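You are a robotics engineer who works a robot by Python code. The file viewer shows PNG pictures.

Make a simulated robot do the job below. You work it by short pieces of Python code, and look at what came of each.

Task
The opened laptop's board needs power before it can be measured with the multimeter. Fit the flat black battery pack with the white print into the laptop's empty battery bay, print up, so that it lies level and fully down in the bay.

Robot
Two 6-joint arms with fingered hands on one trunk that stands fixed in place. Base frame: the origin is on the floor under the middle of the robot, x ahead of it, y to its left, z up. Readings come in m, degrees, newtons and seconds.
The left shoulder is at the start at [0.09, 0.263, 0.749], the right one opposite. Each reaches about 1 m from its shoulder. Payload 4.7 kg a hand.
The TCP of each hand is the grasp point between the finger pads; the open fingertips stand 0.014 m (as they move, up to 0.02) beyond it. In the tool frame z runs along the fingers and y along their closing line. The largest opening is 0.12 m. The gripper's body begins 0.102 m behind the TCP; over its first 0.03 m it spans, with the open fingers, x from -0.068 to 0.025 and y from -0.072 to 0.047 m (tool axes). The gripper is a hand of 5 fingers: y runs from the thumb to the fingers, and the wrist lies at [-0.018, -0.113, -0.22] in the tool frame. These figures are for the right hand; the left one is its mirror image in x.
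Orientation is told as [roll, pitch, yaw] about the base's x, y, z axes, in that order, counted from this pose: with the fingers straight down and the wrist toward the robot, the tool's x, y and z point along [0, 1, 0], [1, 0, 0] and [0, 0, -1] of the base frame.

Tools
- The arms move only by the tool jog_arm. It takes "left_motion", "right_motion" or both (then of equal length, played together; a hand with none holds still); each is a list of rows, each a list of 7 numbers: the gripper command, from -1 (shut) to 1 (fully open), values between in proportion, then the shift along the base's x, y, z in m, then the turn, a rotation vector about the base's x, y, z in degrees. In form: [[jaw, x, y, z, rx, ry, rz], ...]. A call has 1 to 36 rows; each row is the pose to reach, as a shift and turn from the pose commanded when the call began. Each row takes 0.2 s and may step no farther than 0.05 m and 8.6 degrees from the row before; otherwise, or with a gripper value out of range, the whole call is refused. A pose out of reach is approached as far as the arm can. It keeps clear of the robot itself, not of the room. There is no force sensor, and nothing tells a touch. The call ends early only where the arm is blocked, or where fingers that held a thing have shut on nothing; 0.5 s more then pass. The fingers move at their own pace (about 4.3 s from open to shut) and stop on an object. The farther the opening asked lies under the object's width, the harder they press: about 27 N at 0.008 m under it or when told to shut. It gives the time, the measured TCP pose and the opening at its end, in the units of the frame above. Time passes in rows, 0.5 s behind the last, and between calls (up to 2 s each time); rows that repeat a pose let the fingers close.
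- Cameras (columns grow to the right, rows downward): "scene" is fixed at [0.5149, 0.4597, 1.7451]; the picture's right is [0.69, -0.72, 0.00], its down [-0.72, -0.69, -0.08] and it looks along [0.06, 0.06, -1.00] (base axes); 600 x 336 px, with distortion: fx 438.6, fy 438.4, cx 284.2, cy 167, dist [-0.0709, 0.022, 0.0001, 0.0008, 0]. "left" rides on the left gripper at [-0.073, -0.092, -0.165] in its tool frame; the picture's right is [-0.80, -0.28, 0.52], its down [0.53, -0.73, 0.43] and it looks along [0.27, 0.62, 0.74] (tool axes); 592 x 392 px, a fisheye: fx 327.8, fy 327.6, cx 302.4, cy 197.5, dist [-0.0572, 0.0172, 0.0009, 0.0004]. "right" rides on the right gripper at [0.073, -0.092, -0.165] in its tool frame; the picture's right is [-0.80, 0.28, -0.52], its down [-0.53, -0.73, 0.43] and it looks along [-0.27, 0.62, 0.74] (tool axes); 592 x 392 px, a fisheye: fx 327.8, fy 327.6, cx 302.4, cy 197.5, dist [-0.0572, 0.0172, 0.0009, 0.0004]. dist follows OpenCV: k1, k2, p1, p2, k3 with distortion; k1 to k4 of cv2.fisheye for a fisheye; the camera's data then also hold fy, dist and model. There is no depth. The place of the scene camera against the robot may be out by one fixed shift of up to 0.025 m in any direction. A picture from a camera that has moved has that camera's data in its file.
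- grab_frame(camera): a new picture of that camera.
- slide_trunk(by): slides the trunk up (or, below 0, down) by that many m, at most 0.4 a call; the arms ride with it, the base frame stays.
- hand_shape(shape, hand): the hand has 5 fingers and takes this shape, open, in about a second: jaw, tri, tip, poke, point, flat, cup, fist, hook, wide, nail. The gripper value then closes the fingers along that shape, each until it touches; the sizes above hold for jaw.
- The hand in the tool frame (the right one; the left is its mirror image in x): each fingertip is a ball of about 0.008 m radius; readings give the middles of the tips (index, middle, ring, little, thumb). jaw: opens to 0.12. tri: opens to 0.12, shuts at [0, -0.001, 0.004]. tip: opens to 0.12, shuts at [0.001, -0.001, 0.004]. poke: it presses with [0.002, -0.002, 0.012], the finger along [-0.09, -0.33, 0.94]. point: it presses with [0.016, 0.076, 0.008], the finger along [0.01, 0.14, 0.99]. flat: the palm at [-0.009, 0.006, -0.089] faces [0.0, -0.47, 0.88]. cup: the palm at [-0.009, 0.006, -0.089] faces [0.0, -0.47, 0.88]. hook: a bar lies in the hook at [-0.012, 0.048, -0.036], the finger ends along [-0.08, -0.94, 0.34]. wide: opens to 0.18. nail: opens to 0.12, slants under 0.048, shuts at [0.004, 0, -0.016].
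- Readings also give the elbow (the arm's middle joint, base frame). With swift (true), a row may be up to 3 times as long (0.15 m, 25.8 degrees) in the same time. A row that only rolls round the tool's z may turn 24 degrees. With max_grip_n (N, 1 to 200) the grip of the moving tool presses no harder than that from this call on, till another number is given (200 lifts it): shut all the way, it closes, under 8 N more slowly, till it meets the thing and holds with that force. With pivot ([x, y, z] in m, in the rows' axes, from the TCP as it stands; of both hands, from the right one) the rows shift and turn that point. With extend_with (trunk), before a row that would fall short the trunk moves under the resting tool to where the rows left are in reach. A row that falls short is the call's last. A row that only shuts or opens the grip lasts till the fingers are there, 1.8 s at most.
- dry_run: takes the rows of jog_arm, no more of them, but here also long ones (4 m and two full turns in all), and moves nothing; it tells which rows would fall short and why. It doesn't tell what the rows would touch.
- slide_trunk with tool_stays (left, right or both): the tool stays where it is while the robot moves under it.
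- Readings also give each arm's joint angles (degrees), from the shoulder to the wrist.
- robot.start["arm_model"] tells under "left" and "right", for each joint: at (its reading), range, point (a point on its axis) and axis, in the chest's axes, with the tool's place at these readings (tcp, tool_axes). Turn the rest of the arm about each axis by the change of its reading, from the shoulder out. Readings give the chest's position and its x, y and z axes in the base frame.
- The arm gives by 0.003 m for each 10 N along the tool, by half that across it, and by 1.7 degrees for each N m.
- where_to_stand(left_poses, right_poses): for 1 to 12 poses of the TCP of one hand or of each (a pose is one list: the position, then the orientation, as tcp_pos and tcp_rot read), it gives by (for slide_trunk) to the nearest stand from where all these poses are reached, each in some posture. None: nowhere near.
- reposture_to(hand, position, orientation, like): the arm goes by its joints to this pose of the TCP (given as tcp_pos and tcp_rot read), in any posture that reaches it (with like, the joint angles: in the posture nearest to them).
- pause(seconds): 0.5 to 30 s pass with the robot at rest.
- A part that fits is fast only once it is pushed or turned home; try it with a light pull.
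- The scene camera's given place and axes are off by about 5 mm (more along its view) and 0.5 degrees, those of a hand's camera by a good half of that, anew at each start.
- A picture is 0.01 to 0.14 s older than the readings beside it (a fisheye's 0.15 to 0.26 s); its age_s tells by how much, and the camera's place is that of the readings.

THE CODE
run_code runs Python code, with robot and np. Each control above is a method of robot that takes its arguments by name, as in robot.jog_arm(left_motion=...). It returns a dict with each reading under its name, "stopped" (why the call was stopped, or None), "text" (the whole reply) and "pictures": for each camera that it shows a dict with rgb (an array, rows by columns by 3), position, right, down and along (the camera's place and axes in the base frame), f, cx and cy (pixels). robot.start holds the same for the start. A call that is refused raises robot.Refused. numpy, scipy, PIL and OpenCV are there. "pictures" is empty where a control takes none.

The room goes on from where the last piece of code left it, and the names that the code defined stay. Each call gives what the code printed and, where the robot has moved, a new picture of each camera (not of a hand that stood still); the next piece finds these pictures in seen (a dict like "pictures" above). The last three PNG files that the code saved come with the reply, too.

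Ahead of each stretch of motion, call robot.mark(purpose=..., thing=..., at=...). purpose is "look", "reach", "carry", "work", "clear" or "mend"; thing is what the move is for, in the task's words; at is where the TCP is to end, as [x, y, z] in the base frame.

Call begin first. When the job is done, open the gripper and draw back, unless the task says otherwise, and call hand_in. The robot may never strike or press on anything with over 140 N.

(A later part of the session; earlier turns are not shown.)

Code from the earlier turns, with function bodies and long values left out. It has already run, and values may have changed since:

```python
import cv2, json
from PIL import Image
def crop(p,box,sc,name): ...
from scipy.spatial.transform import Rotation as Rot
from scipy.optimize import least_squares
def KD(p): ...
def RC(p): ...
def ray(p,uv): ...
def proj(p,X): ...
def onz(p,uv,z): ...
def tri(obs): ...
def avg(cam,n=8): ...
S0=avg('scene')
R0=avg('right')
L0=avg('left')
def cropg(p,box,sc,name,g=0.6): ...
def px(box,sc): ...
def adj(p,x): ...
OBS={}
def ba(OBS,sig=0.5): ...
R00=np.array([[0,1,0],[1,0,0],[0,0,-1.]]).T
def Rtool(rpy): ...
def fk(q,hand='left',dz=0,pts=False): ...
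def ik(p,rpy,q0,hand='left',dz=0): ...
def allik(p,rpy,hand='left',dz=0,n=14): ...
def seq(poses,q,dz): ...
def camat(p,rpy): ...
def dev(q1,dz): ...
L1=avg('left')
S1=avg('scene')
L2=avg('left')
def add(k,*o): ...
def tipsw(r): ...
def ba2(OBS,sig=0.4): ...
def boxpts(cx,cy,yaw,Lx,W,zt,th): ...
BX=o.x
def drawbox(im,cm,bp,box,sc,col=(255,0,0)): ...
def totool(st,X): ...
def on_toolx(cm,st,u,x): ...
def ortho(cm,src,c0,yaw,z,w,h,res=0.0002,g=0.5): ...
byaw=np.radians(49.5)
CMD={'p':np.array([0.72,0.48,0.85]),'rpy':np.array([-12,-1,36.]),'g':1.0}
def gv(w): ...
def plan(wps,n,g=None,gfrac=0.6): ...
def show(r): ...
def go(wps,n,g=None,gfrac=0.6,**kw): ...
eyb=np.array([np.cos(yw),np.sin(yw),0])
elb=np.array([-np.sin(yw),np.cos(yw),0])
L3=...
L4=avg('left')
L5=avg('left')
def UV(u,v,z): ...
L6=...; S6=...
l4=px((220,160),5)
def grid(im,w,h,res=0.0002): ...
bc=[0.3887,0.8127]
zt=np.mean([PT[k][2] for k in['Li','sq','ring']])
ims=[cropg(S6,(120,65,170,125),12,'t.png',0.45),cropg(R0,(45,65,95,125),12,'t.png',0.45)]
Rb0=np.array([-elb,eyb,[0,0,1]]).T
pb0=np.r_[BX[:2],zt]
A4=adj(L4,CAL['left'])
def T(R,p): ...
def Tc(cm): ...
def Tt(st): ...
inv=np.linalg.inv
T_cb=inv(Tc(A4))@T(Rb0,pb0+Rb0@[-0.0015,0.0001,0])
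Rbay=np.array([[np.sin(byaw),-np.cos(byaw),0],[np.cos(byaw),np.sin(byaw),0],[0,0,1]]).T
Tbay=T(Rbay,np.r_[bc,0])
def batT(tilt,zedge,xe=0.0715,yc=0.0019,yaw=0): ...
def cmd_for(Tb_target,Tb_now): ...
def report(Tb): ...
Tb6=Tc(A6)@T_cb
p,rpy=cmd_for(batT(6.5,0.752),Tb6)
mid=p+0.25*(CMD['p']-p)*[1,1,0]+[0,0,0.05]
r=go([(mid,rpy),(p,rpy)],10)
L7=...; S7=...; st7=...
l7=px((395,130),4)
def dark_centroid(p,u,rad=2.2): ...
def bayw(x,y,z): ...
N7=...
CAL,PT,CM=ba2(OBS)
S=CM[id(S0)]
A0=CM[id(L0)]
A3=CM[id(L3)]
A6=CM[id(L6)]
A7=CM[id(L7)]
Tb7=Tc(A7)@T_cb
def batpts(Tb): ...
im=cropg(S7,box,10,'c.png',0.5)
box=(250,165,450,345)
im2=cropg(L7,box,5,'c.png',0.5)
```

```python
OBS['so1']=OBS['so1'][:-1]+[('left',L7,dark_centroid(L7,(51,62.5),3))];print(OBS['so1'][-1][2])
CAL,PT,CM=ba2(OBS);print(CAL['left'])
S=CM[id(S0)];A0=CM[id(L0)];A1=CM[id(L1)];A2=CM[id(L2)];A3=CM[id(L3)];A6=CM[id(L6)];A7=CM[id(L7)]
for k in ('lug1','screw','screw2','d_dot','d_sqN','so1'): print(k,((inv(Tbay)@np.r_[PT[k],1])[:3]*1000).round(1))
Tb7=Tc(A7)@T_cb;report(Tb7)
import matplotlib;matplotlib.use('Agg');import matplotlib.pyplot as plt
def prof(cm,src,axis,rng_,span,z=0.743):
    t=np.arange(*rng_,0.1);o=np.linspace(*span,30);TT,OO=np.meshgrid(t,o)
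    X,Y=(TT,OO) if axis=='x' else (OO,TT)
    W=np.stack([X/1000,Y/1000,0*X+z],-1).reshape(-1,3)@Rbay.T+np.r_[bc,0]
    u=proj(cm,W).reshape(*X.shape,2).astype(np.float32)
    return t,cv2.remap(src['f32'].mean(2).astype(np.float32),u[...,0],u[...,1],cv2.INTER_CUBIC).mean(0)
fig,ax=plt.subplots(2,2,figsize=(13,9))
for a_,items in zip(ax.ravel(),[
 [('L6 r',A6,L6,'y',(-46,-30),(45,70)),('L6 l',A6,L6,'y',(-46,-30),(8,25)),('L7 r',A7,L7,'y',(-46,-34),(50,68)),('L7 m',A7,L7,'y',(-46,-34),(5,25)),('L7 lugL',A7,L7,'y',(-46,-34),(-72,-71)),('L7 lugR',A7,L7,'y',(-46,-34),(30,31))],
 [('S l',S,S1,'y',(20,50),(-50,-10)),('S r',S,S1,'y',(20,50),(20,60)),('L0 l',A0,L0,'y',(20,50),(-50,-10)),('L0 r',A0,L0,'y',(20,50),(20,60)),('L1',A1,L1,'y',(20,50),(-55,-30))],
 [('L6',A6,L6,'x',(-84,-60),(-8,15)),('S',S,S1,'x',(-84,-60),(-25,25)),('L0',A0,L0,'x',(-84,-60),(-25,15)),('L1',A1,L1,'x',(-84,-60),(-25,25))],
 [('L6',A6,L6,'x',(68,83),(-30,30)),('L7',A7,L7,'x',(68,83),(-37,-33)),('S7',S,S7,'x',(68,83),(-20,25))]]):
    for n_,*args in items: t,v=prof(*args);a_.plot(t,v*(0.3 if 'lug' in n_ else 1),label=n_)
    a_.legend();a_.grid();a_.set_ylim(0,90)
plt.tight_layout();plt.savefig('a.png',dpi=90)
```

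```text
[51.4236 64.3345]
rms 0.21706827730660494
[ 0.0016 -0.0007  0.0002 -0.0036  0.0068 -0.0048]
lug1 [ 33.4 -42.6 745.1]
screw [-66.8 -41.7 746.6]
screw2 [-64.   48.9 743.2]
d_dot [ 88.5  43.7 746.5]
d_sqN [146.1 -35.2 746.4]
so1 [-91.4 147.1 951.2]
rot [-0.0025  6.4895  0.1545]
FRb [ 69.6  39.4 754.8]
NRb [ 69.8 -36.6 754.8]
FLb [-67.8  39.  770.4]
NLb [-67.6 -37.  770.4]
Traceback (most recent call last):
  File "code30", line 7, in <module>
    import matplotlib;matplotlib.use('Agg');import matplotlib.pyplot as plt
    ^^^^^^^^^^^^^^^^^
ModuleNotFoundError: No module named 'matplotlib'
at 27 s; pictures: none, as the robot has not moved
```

```python
from scipy.ndimage import gaussian_filter1d
from scipy.signal import find_peaks
def prof(cm,src,axis,rng_,span,z=0.743):
    t=np.arange(*rng_,0.1);o=np.linspace(*span,30);TT,OO=np.meshgrid(t,o)
    X,Y=(TT,OO) if axis=='x' else (OO,TT)
    W=np.stack([X/1000,Y/1000,0*X+z],-1).reshape(-1,3)@Rbay.T+np.r_[bc,0]
    u=proj(cm,W).reshape(*X.shape,2).astype(np.float32)
    v=cv2.remap(src['f32'].mean(2).astype(np.float32),u[...,0],u[...,1],cv2.INTER_CUBIC).mean(0)
    g=gaussian_filter1d(v,3,order=1)*10;pk,_=find_peaks(np.abs(g),height=1.5,prominence=1.0)
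    cb=(inv(Tbay)@np.r_[cm['position'],1])[:3]*1000
    sl=(t.mean()-cb[0 if axis=='x' else 1])/(cb[2]-z*1000)
    return 'slope %.2f '%sl+' '.join('%.1f(%+.0f)'%(t[i],g[i]) for i in pk)
for items in [
 [('L6 r',A6,L6,'y',(-48,-30),(45,70)),('L6 l',A6,L6,'y',(-46,-30),(8,25)),('L7 r',A7,L7,'y',(-48,-34),(50,68)),('L7 m',A7,L7,'y',(-48,-34),(5,25)),('L7 lugL',A7,L7,'y',(-48,-34),(-72,-71)),('L7 lugR',A7,L7,'y',(-48,-34),(30,31)),('L6 lugR',A6,L6,'y',(-48,-34),(30,31))],
 [('S l',S,S1,'y',(20,52),(-50,-10)),('S r',S,S1,'y',(20,52),(20,60)),('L0 l',A0,L0,'y',(20,52),(-50,-10)),('L0 r',A0,L0,'y',(20,52),(20,60)),('L1',A1,L1,'y',(20,52),(-55,-30))],
 [('L6',A6,L6,'x',(-88,-60),(-5,15)),('S',S,S1,'x',(-88,-60),(-25,25)),('L0',A0,L0,'x',(-88,-60),(-15,15)),('L1',A1,L1,'x',(-88,-60),(-25,25)),('L7',A7,L7,'x',(-90,-70),(-37,-35))],
 [('L6',A6,L6,'x',(68,85),(-30,30)),('L7',A7,L7,'x',(68,85),(-37,-33)),('S7',S,S7,'x',(68,85),(-20,25))],
 [('S%d'%x,S,S1,'y',(-52,-40),(x,x+20)) for x in(-58,-35,-10,5,38)],[('L7 %d'%x,A7,L7,'y',(-52,-42),(x,x+10)) for x in(-60,-50,0,15,42)]]:
    for n_,*args in items: print(n_,prof(*args))
    print()
print('tips in bay',[((inv(Tbay)@np.r_[t,1])[:3]*1000).round(1) for t in tipsw(st7)[[0,1,4]]])
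```

```text
L6 r slope 0.03 -45.9(-12) -39.2(-9)
L6 l slope 0.04 -45.5(-17) -43.9(+2) -39.1(-12) -34.5(+2)
L7 r slope 0.25 -47.5(-60) -45.9(+6) -38.8(-13) -36.3(-6)
L7 m slope 0.25 -47.6(+5) -45.6(-27) -38.8(-6)
L7 lugL slope 0.25 -47.4(+20) -44.6(+59) -41.3(-13) -39.7(+6) -37.3(-61) -36.1(+8) -34.7(-9)
L7 lugR slope 0.25 -47.6(-47) -45.9(+144) -44.3(-44) -40.0(+16) -38.3(-117) -36.4(+2)
L6 lugR slope 0.03 -46.4(+16) -43.6(-5) -41.0(+6) -39.1(-43) -36.9(+2)

S l slope 0.24 38.1(-7) 41.0(+5) 43.7(-6) 47.2(+8) 50.7(-2)
S r slope 0.24 38.5(-9) 41.3(+4) 43.7(-3) 51.0(+17)
L0 l slope 1.50 25.5(-5) 40.5(+4) 45.3(-4) 51.2(+7)
L0 r slope 1.50 26.1(-5) 40.2(+2) 48.5(+4)
L1 slope 0.71 34.0(-5) 47.6(+6)

L6 slope -0.45 -87.4(+7) -85.3(-36) -82.6(+5) -78.3(-18) -70.6(+17)
S slope -0.41 -87.6(+5) -84.4(-31) -77.1(-10) -70.8(+11)
L0 slope -0.69 -85.5(-27) -81.8(+3) -78.3(-12) -66.6(+8)
L1 slope -0.33 -84.1(-24) -76.7(-8) -71.7(+8)
L7 slope -0.68 -89.2(+19) -86.7(-49) -84.3(+11) -79.6(-21) -73.0(+15)

L6 slope 0.04 75.0(+15) 81.2(-9) 83.2(+82)
L7 slope 0.08 70.0(-2) 72.8(+2) 75.3(+28) 76.8(-2) 80.8(+2) 82.1(-21) 83.6(+121)
S7 slope -0.26 68.7(-9) 74.8(+13) 81.8(+39) 84.5(-9)

S-58 slope 0.15 -46.6(-43) -41.8(+2)
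S-35 slope 0.15 -46.6(-41) -41.7(+2)
S-10 slope 0.15 -46.9(-42) -42.2(+2)
S5 slope 0.15 -47.2(-43) -42.1(+2)
S38 slope 0.15 -47.3(-46) -42.4(+3)

L7 -60 slope 0.22 -51.6(-2) -49.9(+3) -47.9(-72) -45.5(-26)
L7 -50 slope 0.22 -48.3(-19) -45.6(-28) -43.8(+5)
L7 0 slope 0.22 -49.1(-4) -47.6(+3) -45.6(-28)
L7 15 slope 0.22 -49.2(-6) -47.7(+7) -45.6(-26)
L7 42 slope 0.22 -49.6(+2) -47.9(-148) -46.4(+4) -45.5(-8)

tips in bay [array([ 11.7,  46.6, 774.3]), array([ -8.1,  47.1, 772.5]), array([  2.6, -42.7, 773.7])]
at 27 s; pictures: none, as the robot has not moved
```

```python
LM={k:PT[k] for k in('d_dot','d_sqL','d_sqR','d_sqN','d_blob','lug1','lug2','so2','so3')}
def refine(Ln,guess,ref=L7,refcam=None,keys=('d_dot','d_sqL','d_sqR','d_sqN','d_blob','lug1','lug2','c_w1','c_FL','screw')):
    refcam=refcam or A7;ob=[]
    for k in keys:
        X=PT[k];u=proj(guess,X)[0]
        if not(12<u[0]<580 and 12<u[1]<380): continue
        t=ortho(refcam,ref,X,byaw,X[2],0.010,0.010,0.0001,1).mean(2).astype(np.float32)
        w=ortho(guess,Ln,X,byaw,X[2],0.020,0.020,0.0001,1).mean(2).astype(np.float32)
        m=cv2.matchTemplate(w,t,cv2.TM_CCOEFF_NORMED);_,mx,_,loc=cv2.minMaxLoc(m)
        if mx>0.8: ob.append((X,proj(guess,X+Rbay@[(loc[0]-50)*1e-4,-(loc[1]-50)*1e-4,0])[0]))
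    Xs=np.array([o[0] for o in ob]);us=np.array([o[1] for o in ob])
    o=least_squares(lambda x:np.r_[(proj(adj(guess,x),Xs)-us).ravel()/0.3,x/np.array([.0012]*3+[np.radians(.12)]*3)],np.zeros(6),x_scale=0.001,loss='soft_l1')
    print('landmarks',len(ob),'rms',np.sqrt(np.mean(o.fun[:-6]**2))*.3);return adj(guess,o.x)
p,rpy=cmd_for(batT(9.5,0.7332,xe=0.0709,yc=0.0007,yaw=-0.15),Tb7);print(p,rpy,p-CMD['p'])
pm,_=cmd_for(batT(9.5,0.747,xe=0.0706,yc=0.0007,yaw=-0.15),Tb7)
robot.mark(purpose="carry",thing="flat black battery pack",at=p.tolist())
r=go([(pm,rpy),(p,rpy)],8)
if r:
    st8=r;L8=avg('left',12);S8=avg('scene')
    A8=refine(L8,adj(L8,CAL['left']));Tb8=Tc(A8)@T_cb;report(Tb8)
    box=(90,90,190,165);im=cropg(S8,box,10,'a.png',0.5);drawbox(im,S,batpts(Tb8),box,10);Image.fromarray(im).save('a.png')
    box=(240,160,470,380);im2=cropg(L8,box,5,'b.png',0.5);drawbox(im2,A8,batpts(Tb8),box,5);Image.fromarray(im2).save('c.png')
```

```text
[0.3923 0.8104 0.7586] [-2.3758 -0.9963 49.1277] [ 0.0017 -0.0017 -0.018 ]
stopped None
t 28.7
left_tcp_pos [0.394, 0.8114, 0.7626]
left_tcp_rot [-2.2, -1.7, 49.3]
left_finger_gap 0.0709
left_fingertips [[-0.0102, 0.0457, 0.0051], [0.0108, 0.0465, 0.0039], [0.0297, -0.0049, -0.0778], [0.0441, -0.0069, -0.0838], [-0.0002, -0.0441, 0.0044]]
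left_joint angles [-19.6, 66.5, 0.0, 86.6, -145.6, 42.5, -119.4]
left_elbow [0.0013, 0.6544, 1.104]
chest position [0.0032, 0.0036, 1.2674]
landmarks 10 rms 0.2741198630066846
rot [0.9543 9.7668 0.102 ]
FRb [ 71.4  40.5 734.6]
NRb [ 71.4 -35.5 733.4]
FLb [-64.9  40.3 758.1]
NLb [-64.9 -35.7 756.8]
at 31 s; pictures: scene, left, a.png, b.png, c.png
```

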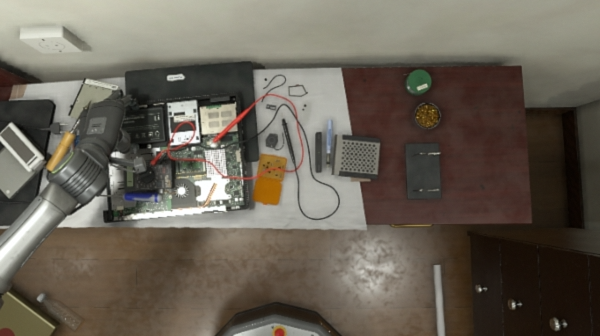

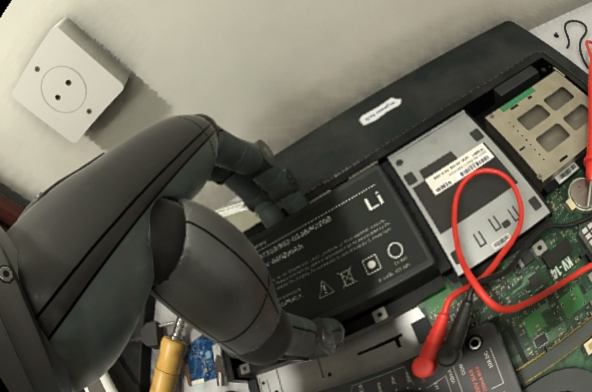

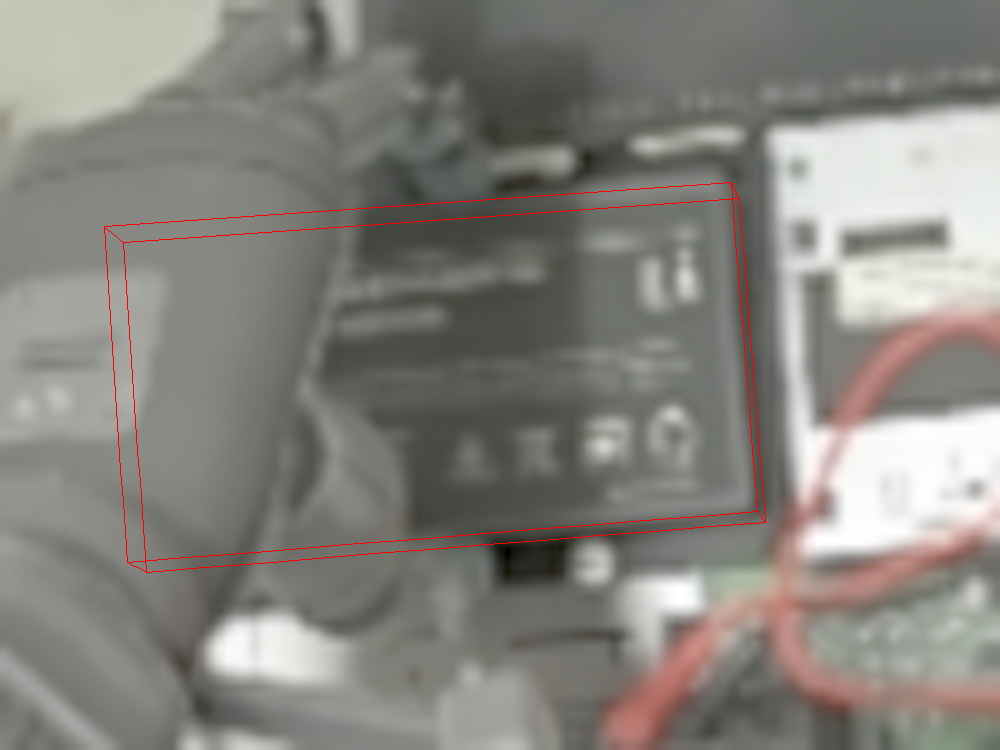

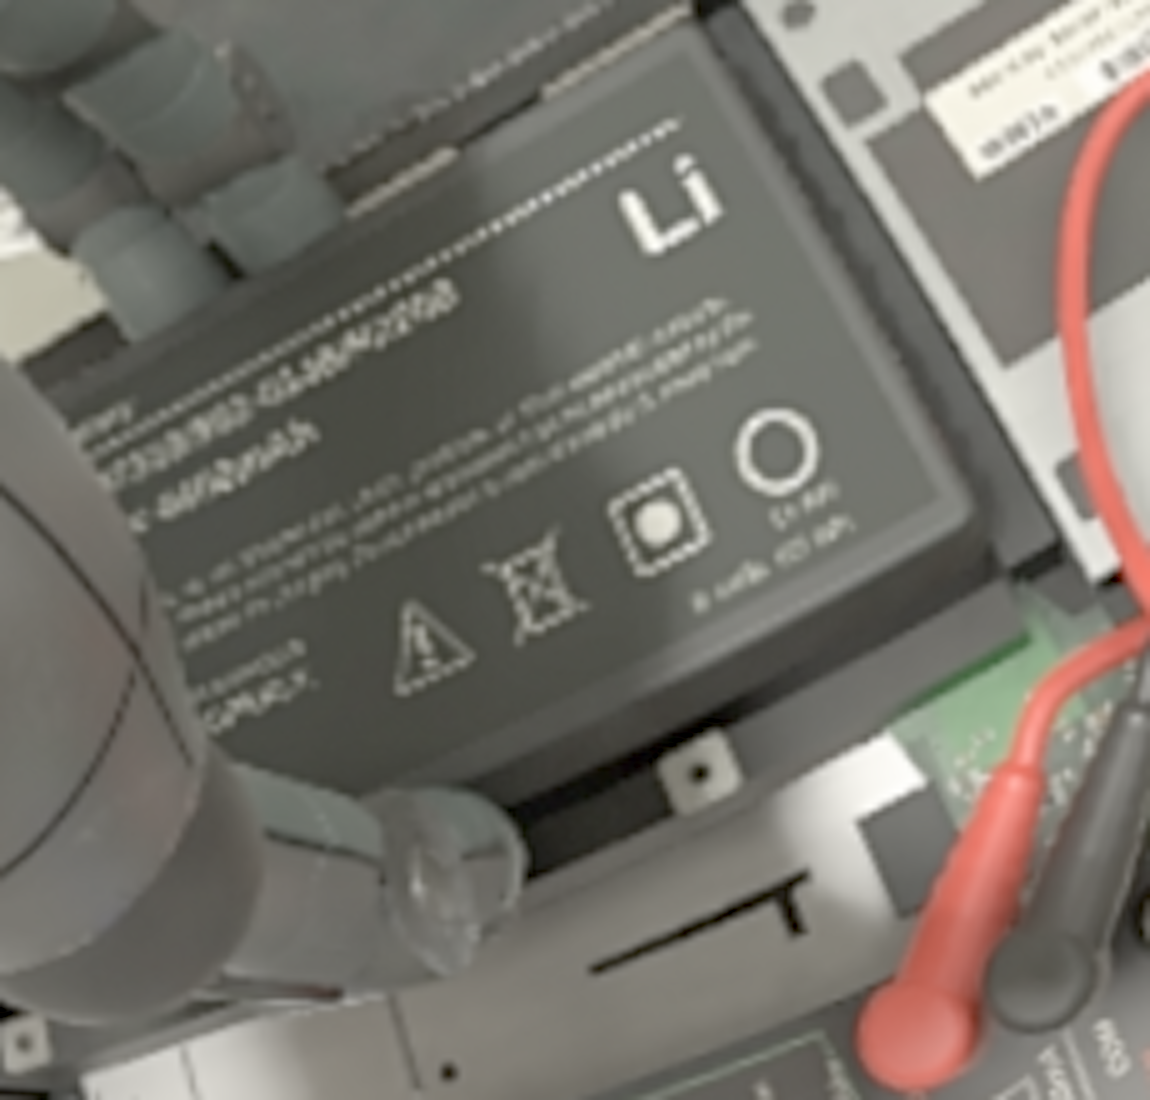

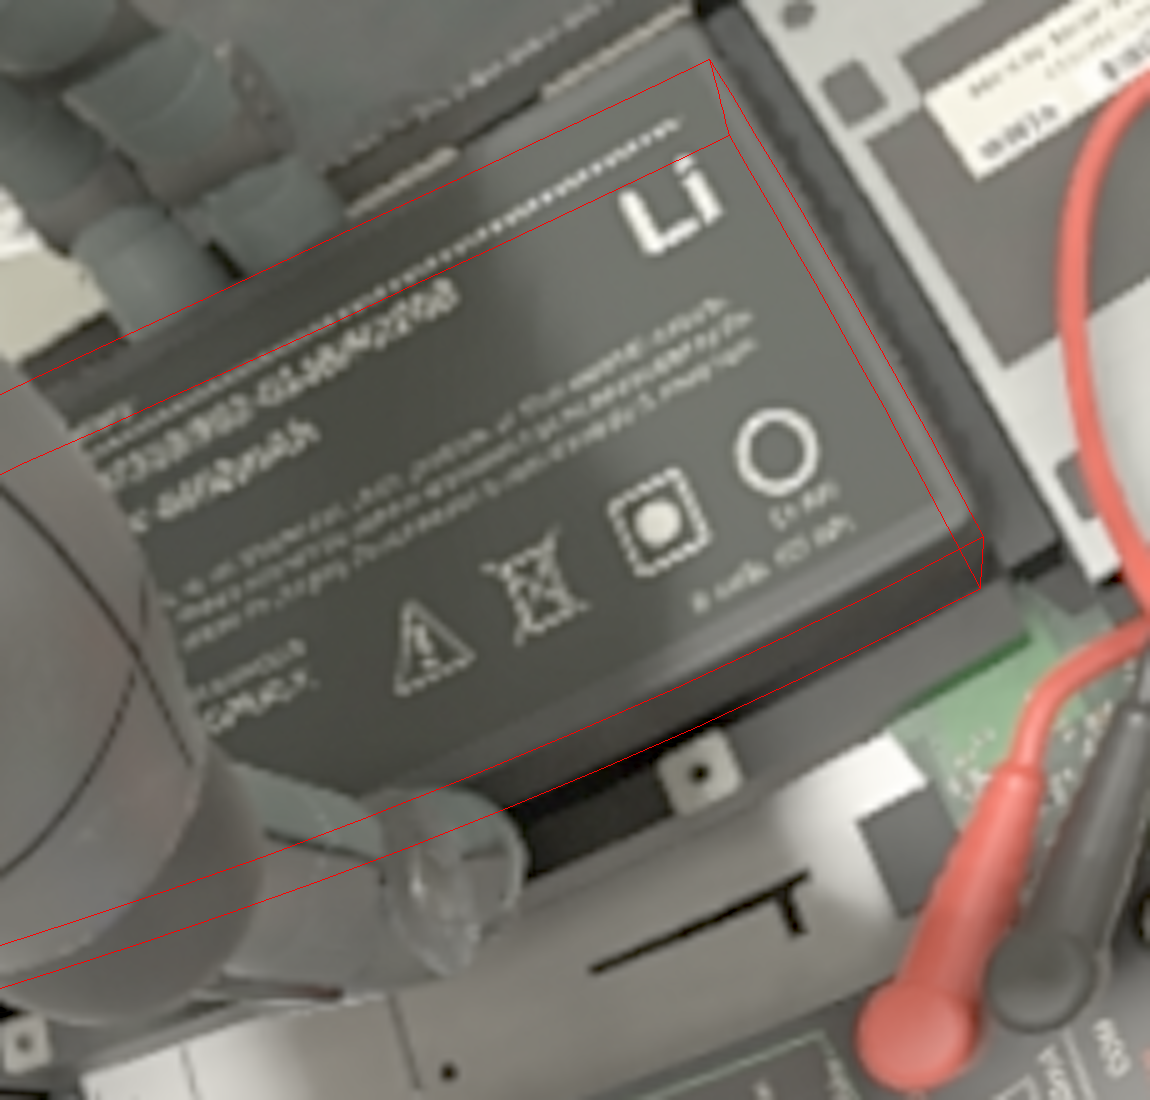

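```python
from scipy.ndimage import map_coordinates, gaussian_filter
def hp(src,s1=0.7,s2=4):
    g=src['f32'].mean(2);return gaussian_filter(g,s1)-gaussian_filter(g,s2)
def samp(img,u): return map_coordinates(img,[u[:,1],u[:,0]],order=1,mode='nearest')
xs,ys=np.meshgrid(np.arange(-0.016,0.0655,0.0005),np.arange(-0.033,0.032,0.0005))
GP=np.c_[xs.ravel(),ys.ravel(),0*xs.ravel(),1+0*xs.ravel()];GP=GP[~((GP[:,0]<0.0)&(GP[:,1]<-0.022))]
def nz(v): return (v-v.mean())/v.std()
def fitbat(Tb0,views,w=None):
    x=np.zeros(6)
    def TT(x): return Tb0@T(Rot.from_rotvec(x[3:]).as_matrix(),x[:3])
    for s1 in(3,1.5,0.8):
        dat=[]
        for cm,src,kind in views:
            k=1 if kind=='left' else 0.3;a_=max(0.6,s1*k);b_=max(2.0,3*s1*k+2*k)
            ref=samp(hp(L7,a_,b_),proj(A7,(GP@Tb7.T)[:,:3])) if kind=='left' else samp(hp(S7,a_,b_),proj(S,(GP@Tb7.T)[:,:3]))
            dat.append((cm,hp(src,a_,b_),nz(ref),k))
        o=least_squares(lambda x:np.concatenate([k*(nz(samp(im,proj(cm,(GP@TT(x).T)[:,:3])))-ref) for cm,im,ref,k in dat]),x,x_scale=[.001]*3+[.02]*3,diff_step=None);x=o.x
    print('res',np.sqrt(np.mean(o.fun**2)),'delta mm',x[:3]*1000,'deg',np.degrees(x[3:]));return TT(x)
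Tb8f=fitbat(Tb8,[(A8,L8,'left')]);report(Tb8f)
Tb8g=fitbat(Tb8,[(A8,L8,'left'),(S,S8,'scene')]);report(Tb8g)
print('tips in bay',[((inv(Tbay)@np.r_[t,1])[:3]*1000).round(1) for t in tipsw(st8)[[0,1,4]]])
box=(240,160,470,380);im2=cropg(L8,box,5,'b.png',0.5);drawbox(im2,A8,batpts(Tb8f),box,5);Image.fromarray(im2).save('b.png')
Image.fromarray(np.vstack([grid(ortho(cm,src,bc,byaw,0.743,0.2,0.14,g=0.45),.2,.14) for cm,src in((A8,L8),(S,S1))])).save('a.png')
```

```text
res 0.2617565663268808 delta mm [-0.7973 -0.6532  0.1161] deg [ 0.4618 -7.5949  0.2537]
rot [1.4269 2.1682 0.1983]
FRb [ 73.9  40.1 744.2]
NRb [ 74.1 -35.8 742.3]
FLb [-64.3  39.7 749.4]
NLb [-64.1 -36.3 747.6]
res 0.23750805860145394 delta mm [-0.7851 -0.4675 -0.2081] deg [ 0.653  -7.5947  0.2605]
rot [1.6176 2.1682 0.1924]
FRb [ 73.8  40.4 744. ]
NRb [ 74.  -35.6 741.9]
FLb [-64.4  39.9 749.3]
NLb [-64.2 -36.1 747.1]
tips in bay [array([ 15.4,  48.2, 759.3]), array([ -5.6,  49.1, 759.7]), array([  5.1, -41.5, 756.9])]
at 31 s; pictures: b.png, a.png
```

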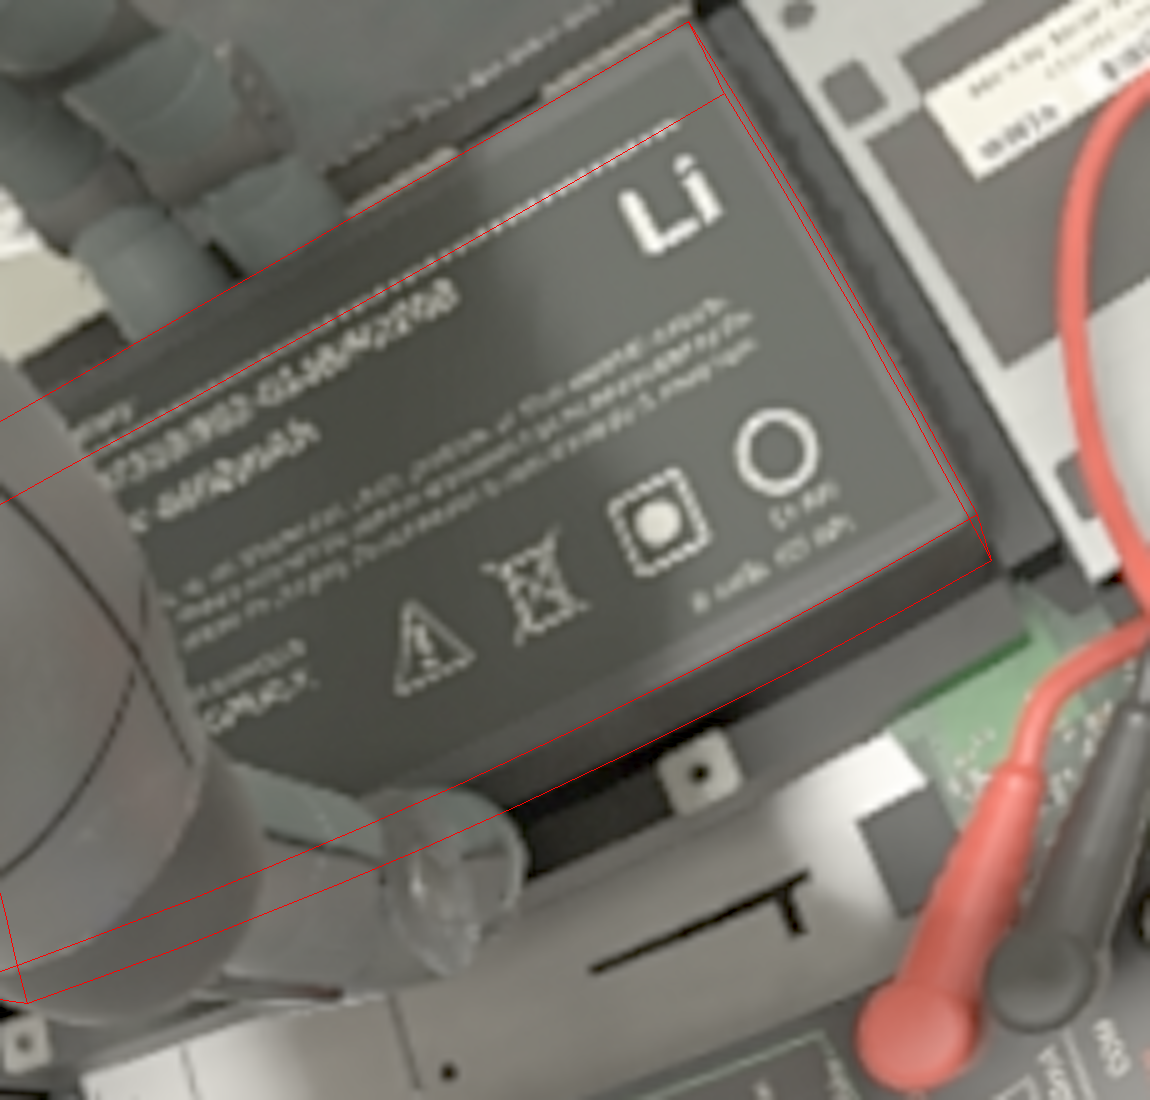

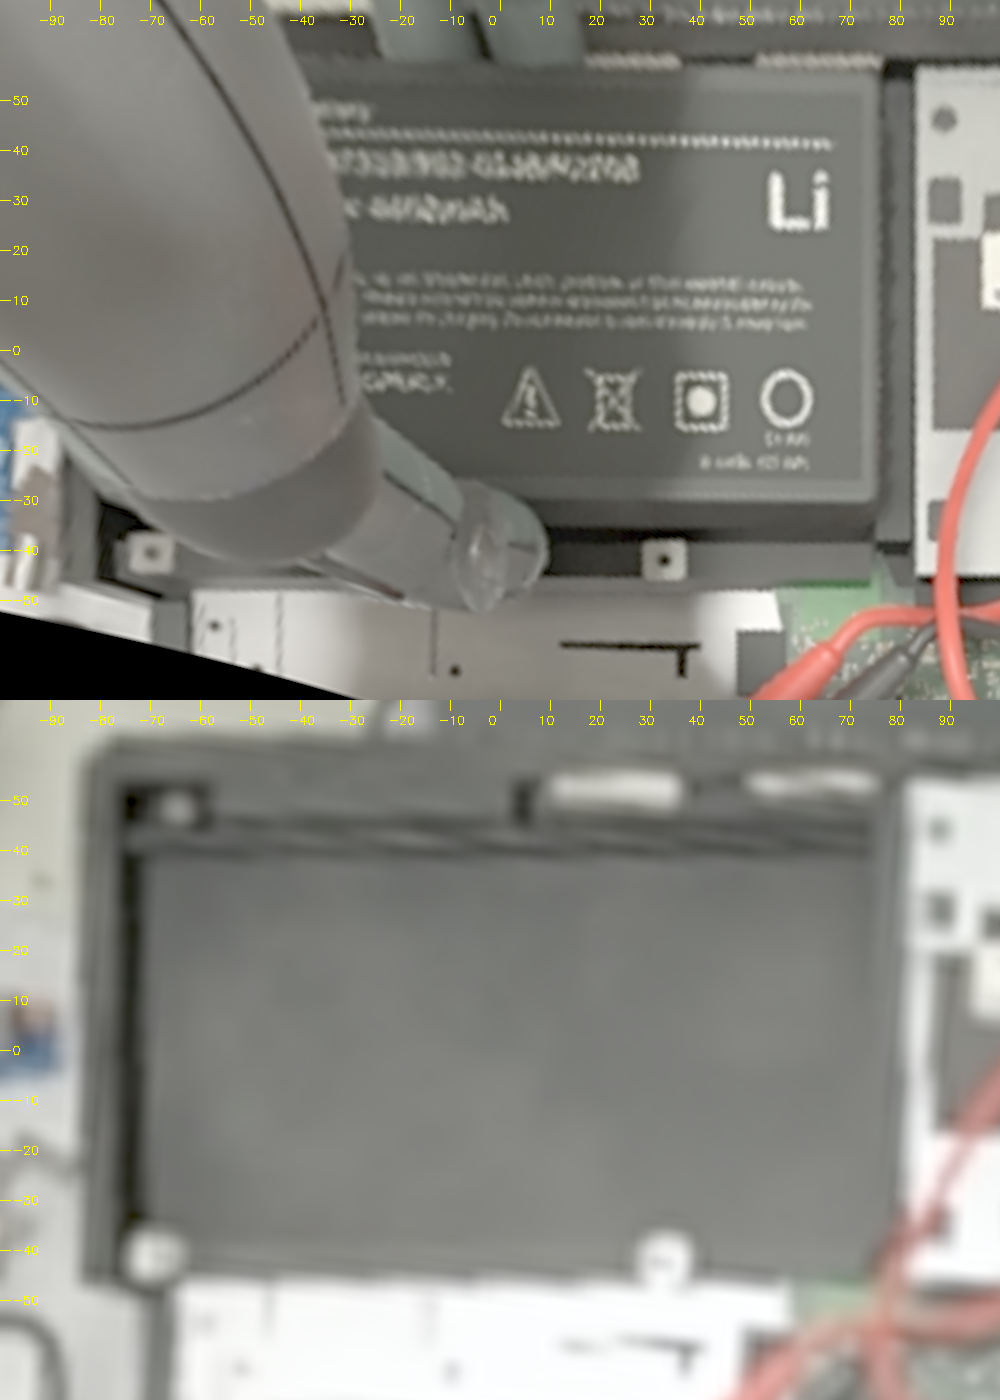

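```python
def vals(cm,src,axis,rng_,span,z=0.743,step=0.5):
    t=np.arange(*rng_,step);o=np.linspace(*span,30);TT,OO=np.meshgrid(t,o)
    X,Y=(TT,OO) if axis=='x' else (OO,TT)
    W=np.stack([X/1000,Y/1000,0*X+z],-1).reshape(-1,3)@Rbay.T+np.r_[bc,0]
    u=proj(cm,W).reshape(*X.shape,2).astype(np.float32)
    v=cv2.remap(src['f32'].mean(2).astype(np.float32),u[...,0],u[...,1],cv2.INTER_CUBIC).mean(0)
    return ' '.join('%g:%.0f'%(a_,b_) for a_,b_ in zip(t,v))
print('L6 far r',vals(A6,L6,'y',(30,44),(45,70)))
print('L6 far m',vals(A6,L6,'y',(30,44),(5,30)))
print('S far',vals(S,S1,'y',(33,52),(-45,0)))
print('S far r',vals(S,S1,'y',(33,52),(15,70)))
print('S near',vals(S,S1,'y',(-46,-33),(-50,20)))
print('S6 near',vals(S,S6,'y',(-46,-33),(-30,20)))
for x in(-60,12,22,42,52,62): print('L8 near',x,prof(A8,L8,'y',(-50,-28),(x,x+6)))
Image.fromarray(np.vstack([grid(ortho(cm,src,bc,byaw,0.743,0.2,0.14,g=0.4),.2,.14) for cm,src in((S,S6),(A0,L0))])).save('a.png')
cropg(L8,(400,240,470,300),14,'b.png',0.45)
cropg(L8,(350,135,420,195),14,'c.png',0.45)
```

```text
L6 far r 30:14 30.5:13 31:13 31.5:12 32:12 32.5:11 33:11 33.5:11 34:10 34.5:10 35:10 35.5:9 36:9 36.5:8 37:8 37.5:10 38:12 38.5:16 39:19 39.5:22 40:26 40.5:31 41:34 41.5:36 42:37 42.5:37 43:38 43.5:39
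L6 far m 30:12 30.5:11 31:11 31.5:11 32:11 32.5:10 33:10 33.5:10 34:10 34.5:10 35:10 35.5:10 36:10 36.5:9 37:9 37.5:10 38:13 38.5:16 39:19 39.5:20 40:21 40.5:22 41:24 41.5:27 42:29 42.5:31 43:32 43.5:32
S far 33:42 33.5:42 34:42 34.5:42 35:42 35.5:42 36:41 36.5:40 37:39 37.5:36 38:33 38.5:29 39:26 39.5:24 40:24 40.5:26 41:28 41.5:31 42:33 42.5:33 43:32 43.5:30 44:27 44.5:25 45:23 45.5:24 46:25 46.5:29 47:32 47.5:37 48:40 48.5:43 49:45 49.5:46 50:46 50.5:45 51:44 51.5:43
S far r 33:45 33.5:45 34:45 34.5:45 35:45 35.5:45 36:45 36.5:44 37:42 37.5:40 38:37 38.5:32 39:28 39.5:25 40:23 40.5:23 41:24 41.5:26 42:28 42.5:28 43:28 43.5:27 44:25 44.5:24 45:24 45.5:25 46:27 46.5:30 47:34 47.5:39 48:43 48.5:48 49:53 49.5:60 50:67 50.5:75 51:84 51.5:93
S near -46:119 -45.5:102 -45:88 -44.5:78 -44:71 -43.5:67 -43:65 -42.5:65 -42:66 -41.5:67 -41:68 -40.5:68 -40:67 -39.5:66 -39:64 -38.5:63 -38:61 -37.5:60 -37:60 -36.5:59 -36:59 -35.5:59 -35:59 -34.5:59 -34:59 -33.5:59
S6 near -46:39 -45.5:35 -45:31 -44.5:29 -44:27 -43.5:26 -43:25 -42.5:25 -42:25 -41.5:25 -41:25 -40.5:24 -40:23 -39.5:22 -39:20 -38.5:18 -38:16 -37.5:15 -37:14 -36.5:14 -36:14 -35.5:14 -35:14 -34.5:15 -34:15 -33.5:15
L8 near -60 slope 0.30 -48.2(-63) -45.4(-15) -41.3(+10) -39.8(-9) -29.8(+18) -28.5(-3)
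L8 near 12 slope 0.30 -49.4(-5) -48.1(+4) -45.5(-27) -38.6(-4) -35.1(+9) -29.6(+9)
L8 near 22 slope 0.30 -49.3(-6) -48.0(+3) -45.5(-28) -44.0(+2) -38.7(-6) -35.3(+11) -29.8(+7)
L8 near 42 slope 0.30 -48.2(-96) -46.8(+4) -45.1(-2) -38.6(-24) -35.4(+7) -29.9(+37) -28.4(-7)
L8 near 52 slope 0.30 -48.1(-87) -46.1(+6) -38.7(-23) -30.0(+37) -28.5(-8)
L8 near 62 slope 0.30 -47.6(-57) -45.8(+18) -38.7(-26) -30.2(+37) -28.6(-8)
at 31 s; pictures: a.png, b.png, c.png
```

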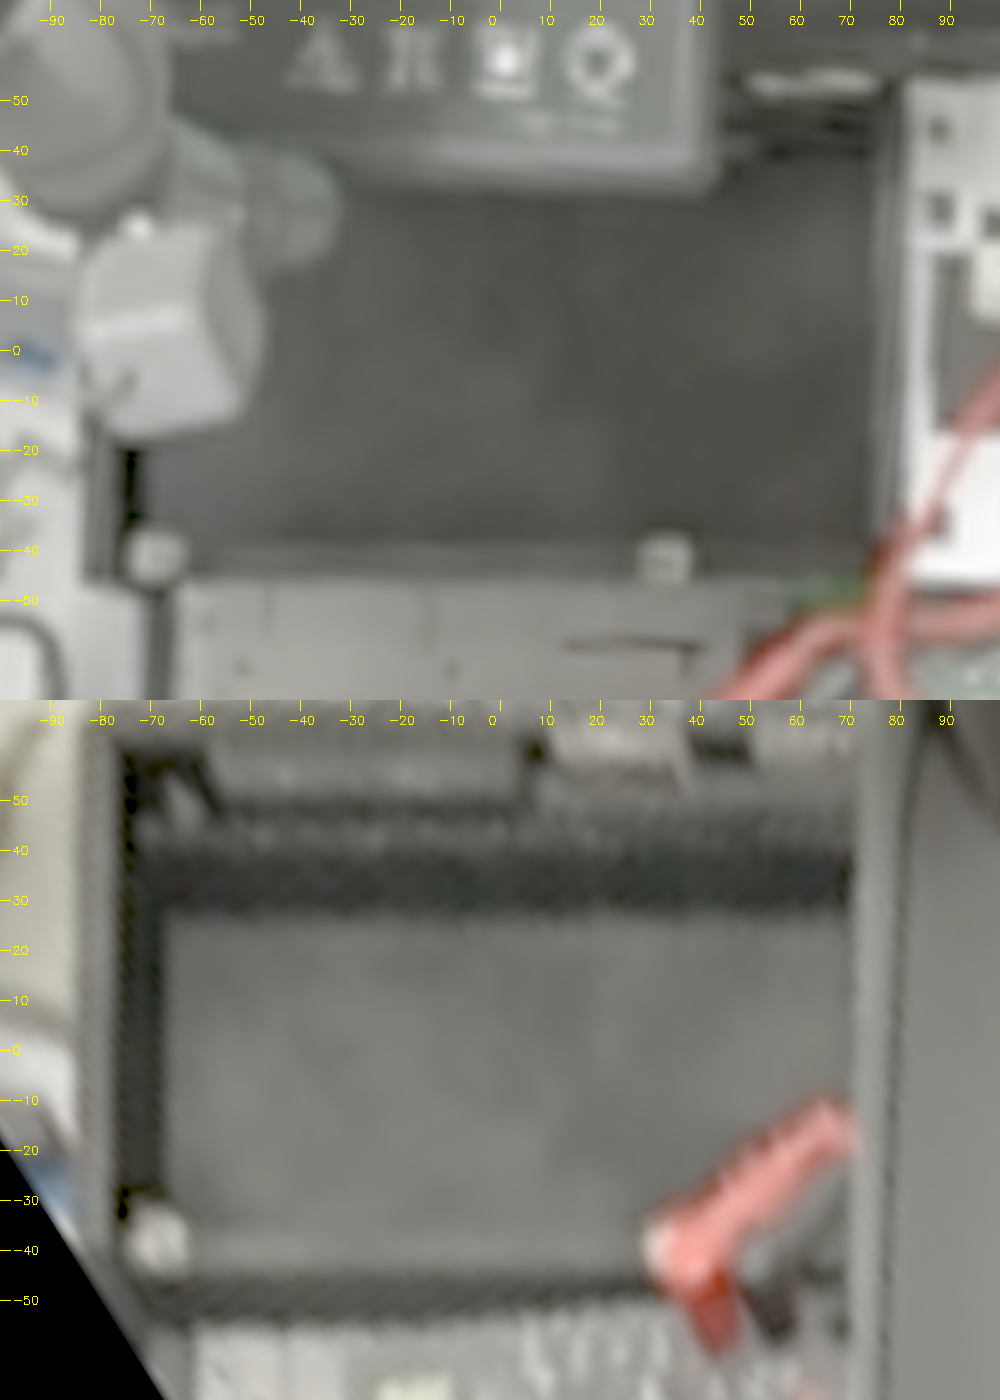

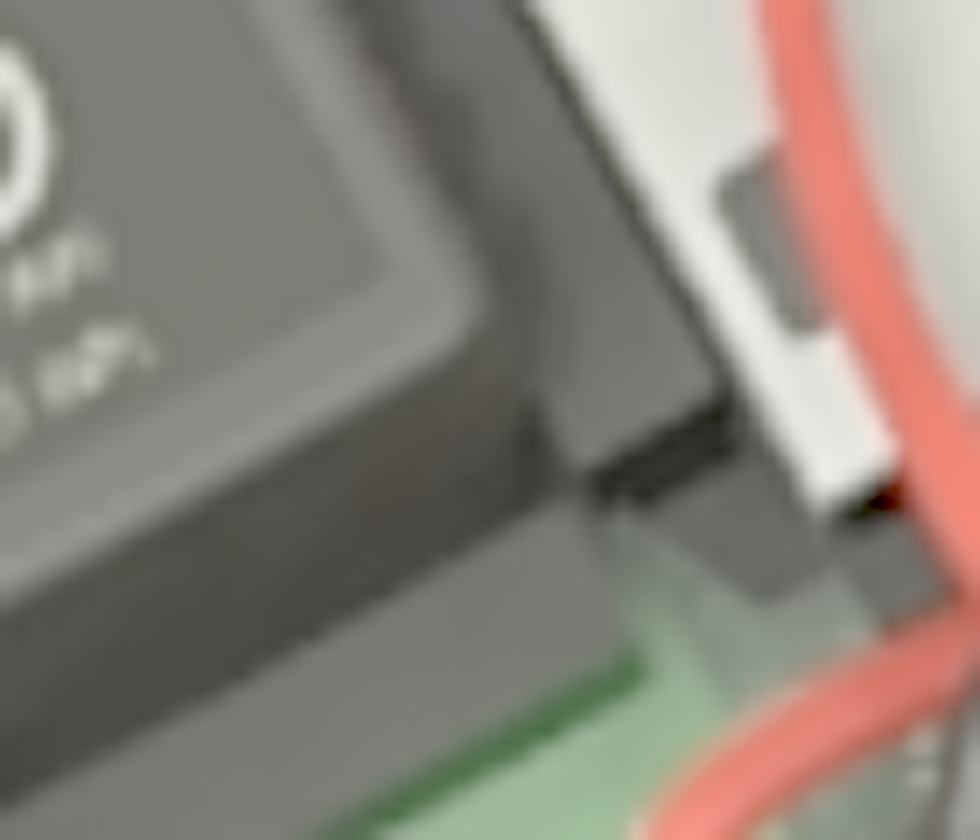

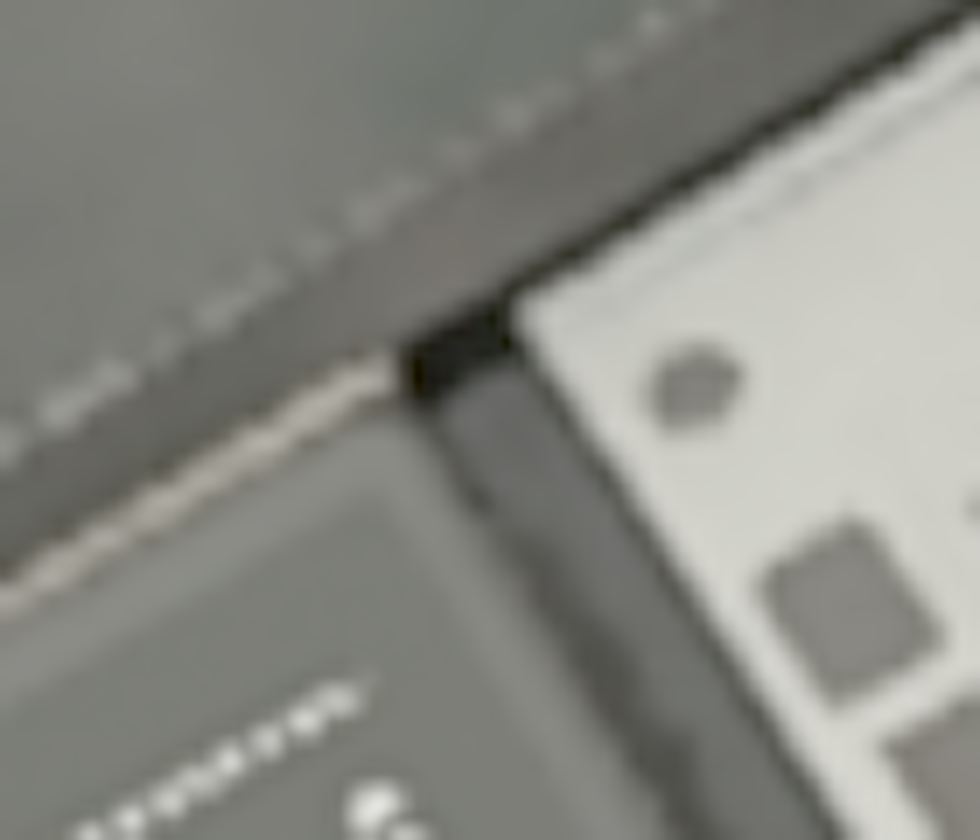

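```python
dlt=inv(Tb8)@Tb8g
Tun=batT(9.5,0.7332,xe=0.0709,yc=0.0007,yaw=-0.15)@dlt;report(Tun)
def batT2(tilt,zedge,xe,yn,yaw=0,rx=0):
    R=Rot.from_euler('xyz',[rx,tilt,yaw],degrees=True).as_matrix()
    return Tbay@T(R,np.array([xe,yn,zedge])-R@[0.0703,-0.0378,-0.018])
p,rpy=cmd_for(batT2(2.5,0.7440,0.0711,-0.0383,0,1.0),Tun);print(p,rpy,Rbay.T@(p-CMD['p']))
robot.mark(purpose="mend",thing="flat black battery pack",at=p.tolist())
r=go([(p,rpy)],4)
if r:
    st9=r;L9=avg('left',12);S9=avg('scene')
    A9=refine(L9,adj(L9,CAL['left']));Tb9=fitbat(Tc(A9)@T_cb@dlt,[(A9,L9,'left'),(S,S9,'scene')]);report(Tb9)
    print('tips in bay',[((inv(Tbay)@np.r_[t,1])[:3]*1000).round(1) for t in tipsw(r)[[0,1,4]]])
    box=(240,160,470,380);im2=cropg(L9,box,5,'b.png',0.5);drawbox(im2,A9,batpts(Tb9),box,5);Image.fromarray(im2).save('c.png')
    for x in(12,22,42,52,62): print('near',x,prof(A9,L9,'y',(-50,-28),(x,x+6)))
```

```text
rot [0.6755 1.9039 0.0666]
FRb [ 73.4  38.9 742.6]
NRb [ 73.4 -37.1 741.7]
FLb [-64.9  38.7 747.2]
NLb [-64.8 -37.3 746.3]
[0.3899 0.8108 0.7619] [-1.777  -1.3159 49.0365] [-0.0021 -0.0012  0.0032]
stopped None
t 32.0
left_tcp_pos [0.39, 0.8119, 0.7616]
left_tcp_rot [-1.7, -1.6, 49.1]
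left_finger_gap 0.0716
left_fingertips [[-0.0102, 0.0457, 0.0051], [0.0095, 0.046, 0.0044], [0.0297, -0.0049, -0.0778], [0.0441, -0.0069, -0.0838], [-0.0002, -0.0441, 0.0044]]
left_joint angles [-20.3, 66.8, 0.0, 87.3, -146.0, 42.8, -118.9]
left_elbow [-0.0041, 0.6587, 1.1046]
chest position [0.0036, 0.004, 1.2669]
landmarks 10 rms 0.3075983400358719
res 0.23822702705279322 delta mm [ 0.5846  0.486  -0.3094] deg [-0.3125  5.4194 -0.5022]
rot [ 1.1664  8.1191 -0.3462]
FRb [ 70.1  37.8 736.6]
NRb [ 69.4 -38.2 735. ]
FLb [-66.8  38.6 756.1]
NLb [-67.5 -37.4 754.6]
tips in bay [array([ 12.2,  46. , 758.1]), array([ -7.5,  46.4, 758.2]), array([  1.5, -43.7, 756. ])]
near 12 slope 0.31 -49.4(-7) -48.1(+5) -45.4(-25) -39.0(-2) -37.6(+9) -32.2(+9) -28.4(-2)
near 22 slope 0.31 -49.4(-6) -48.1(+2) -45.5(-28) -38.0(+9) -32.8(+7) -28.6(-4)
near 42 slope 0.31 -48.4(-138) -46.9(+6) -45.1(-3) -38.7(-20) -33.9(+36) -32.3(-8) -29.7(-11) -28.4(+3)
near 52 slope 0.31 -48.2(-89) -45.8(+9) -44.1(-2) -38.6(-25) -34.4(+35) -32.8(-6) -30.3(-10) -28.5(+18)
near 62 slope 0.31 -47.7(-53) -45.8(+18) -38.6(-25) -35.0(+36) -33.4(-6) -30.8(-9)
at 32 s; pictures: scene, left, b.png, c.png
```

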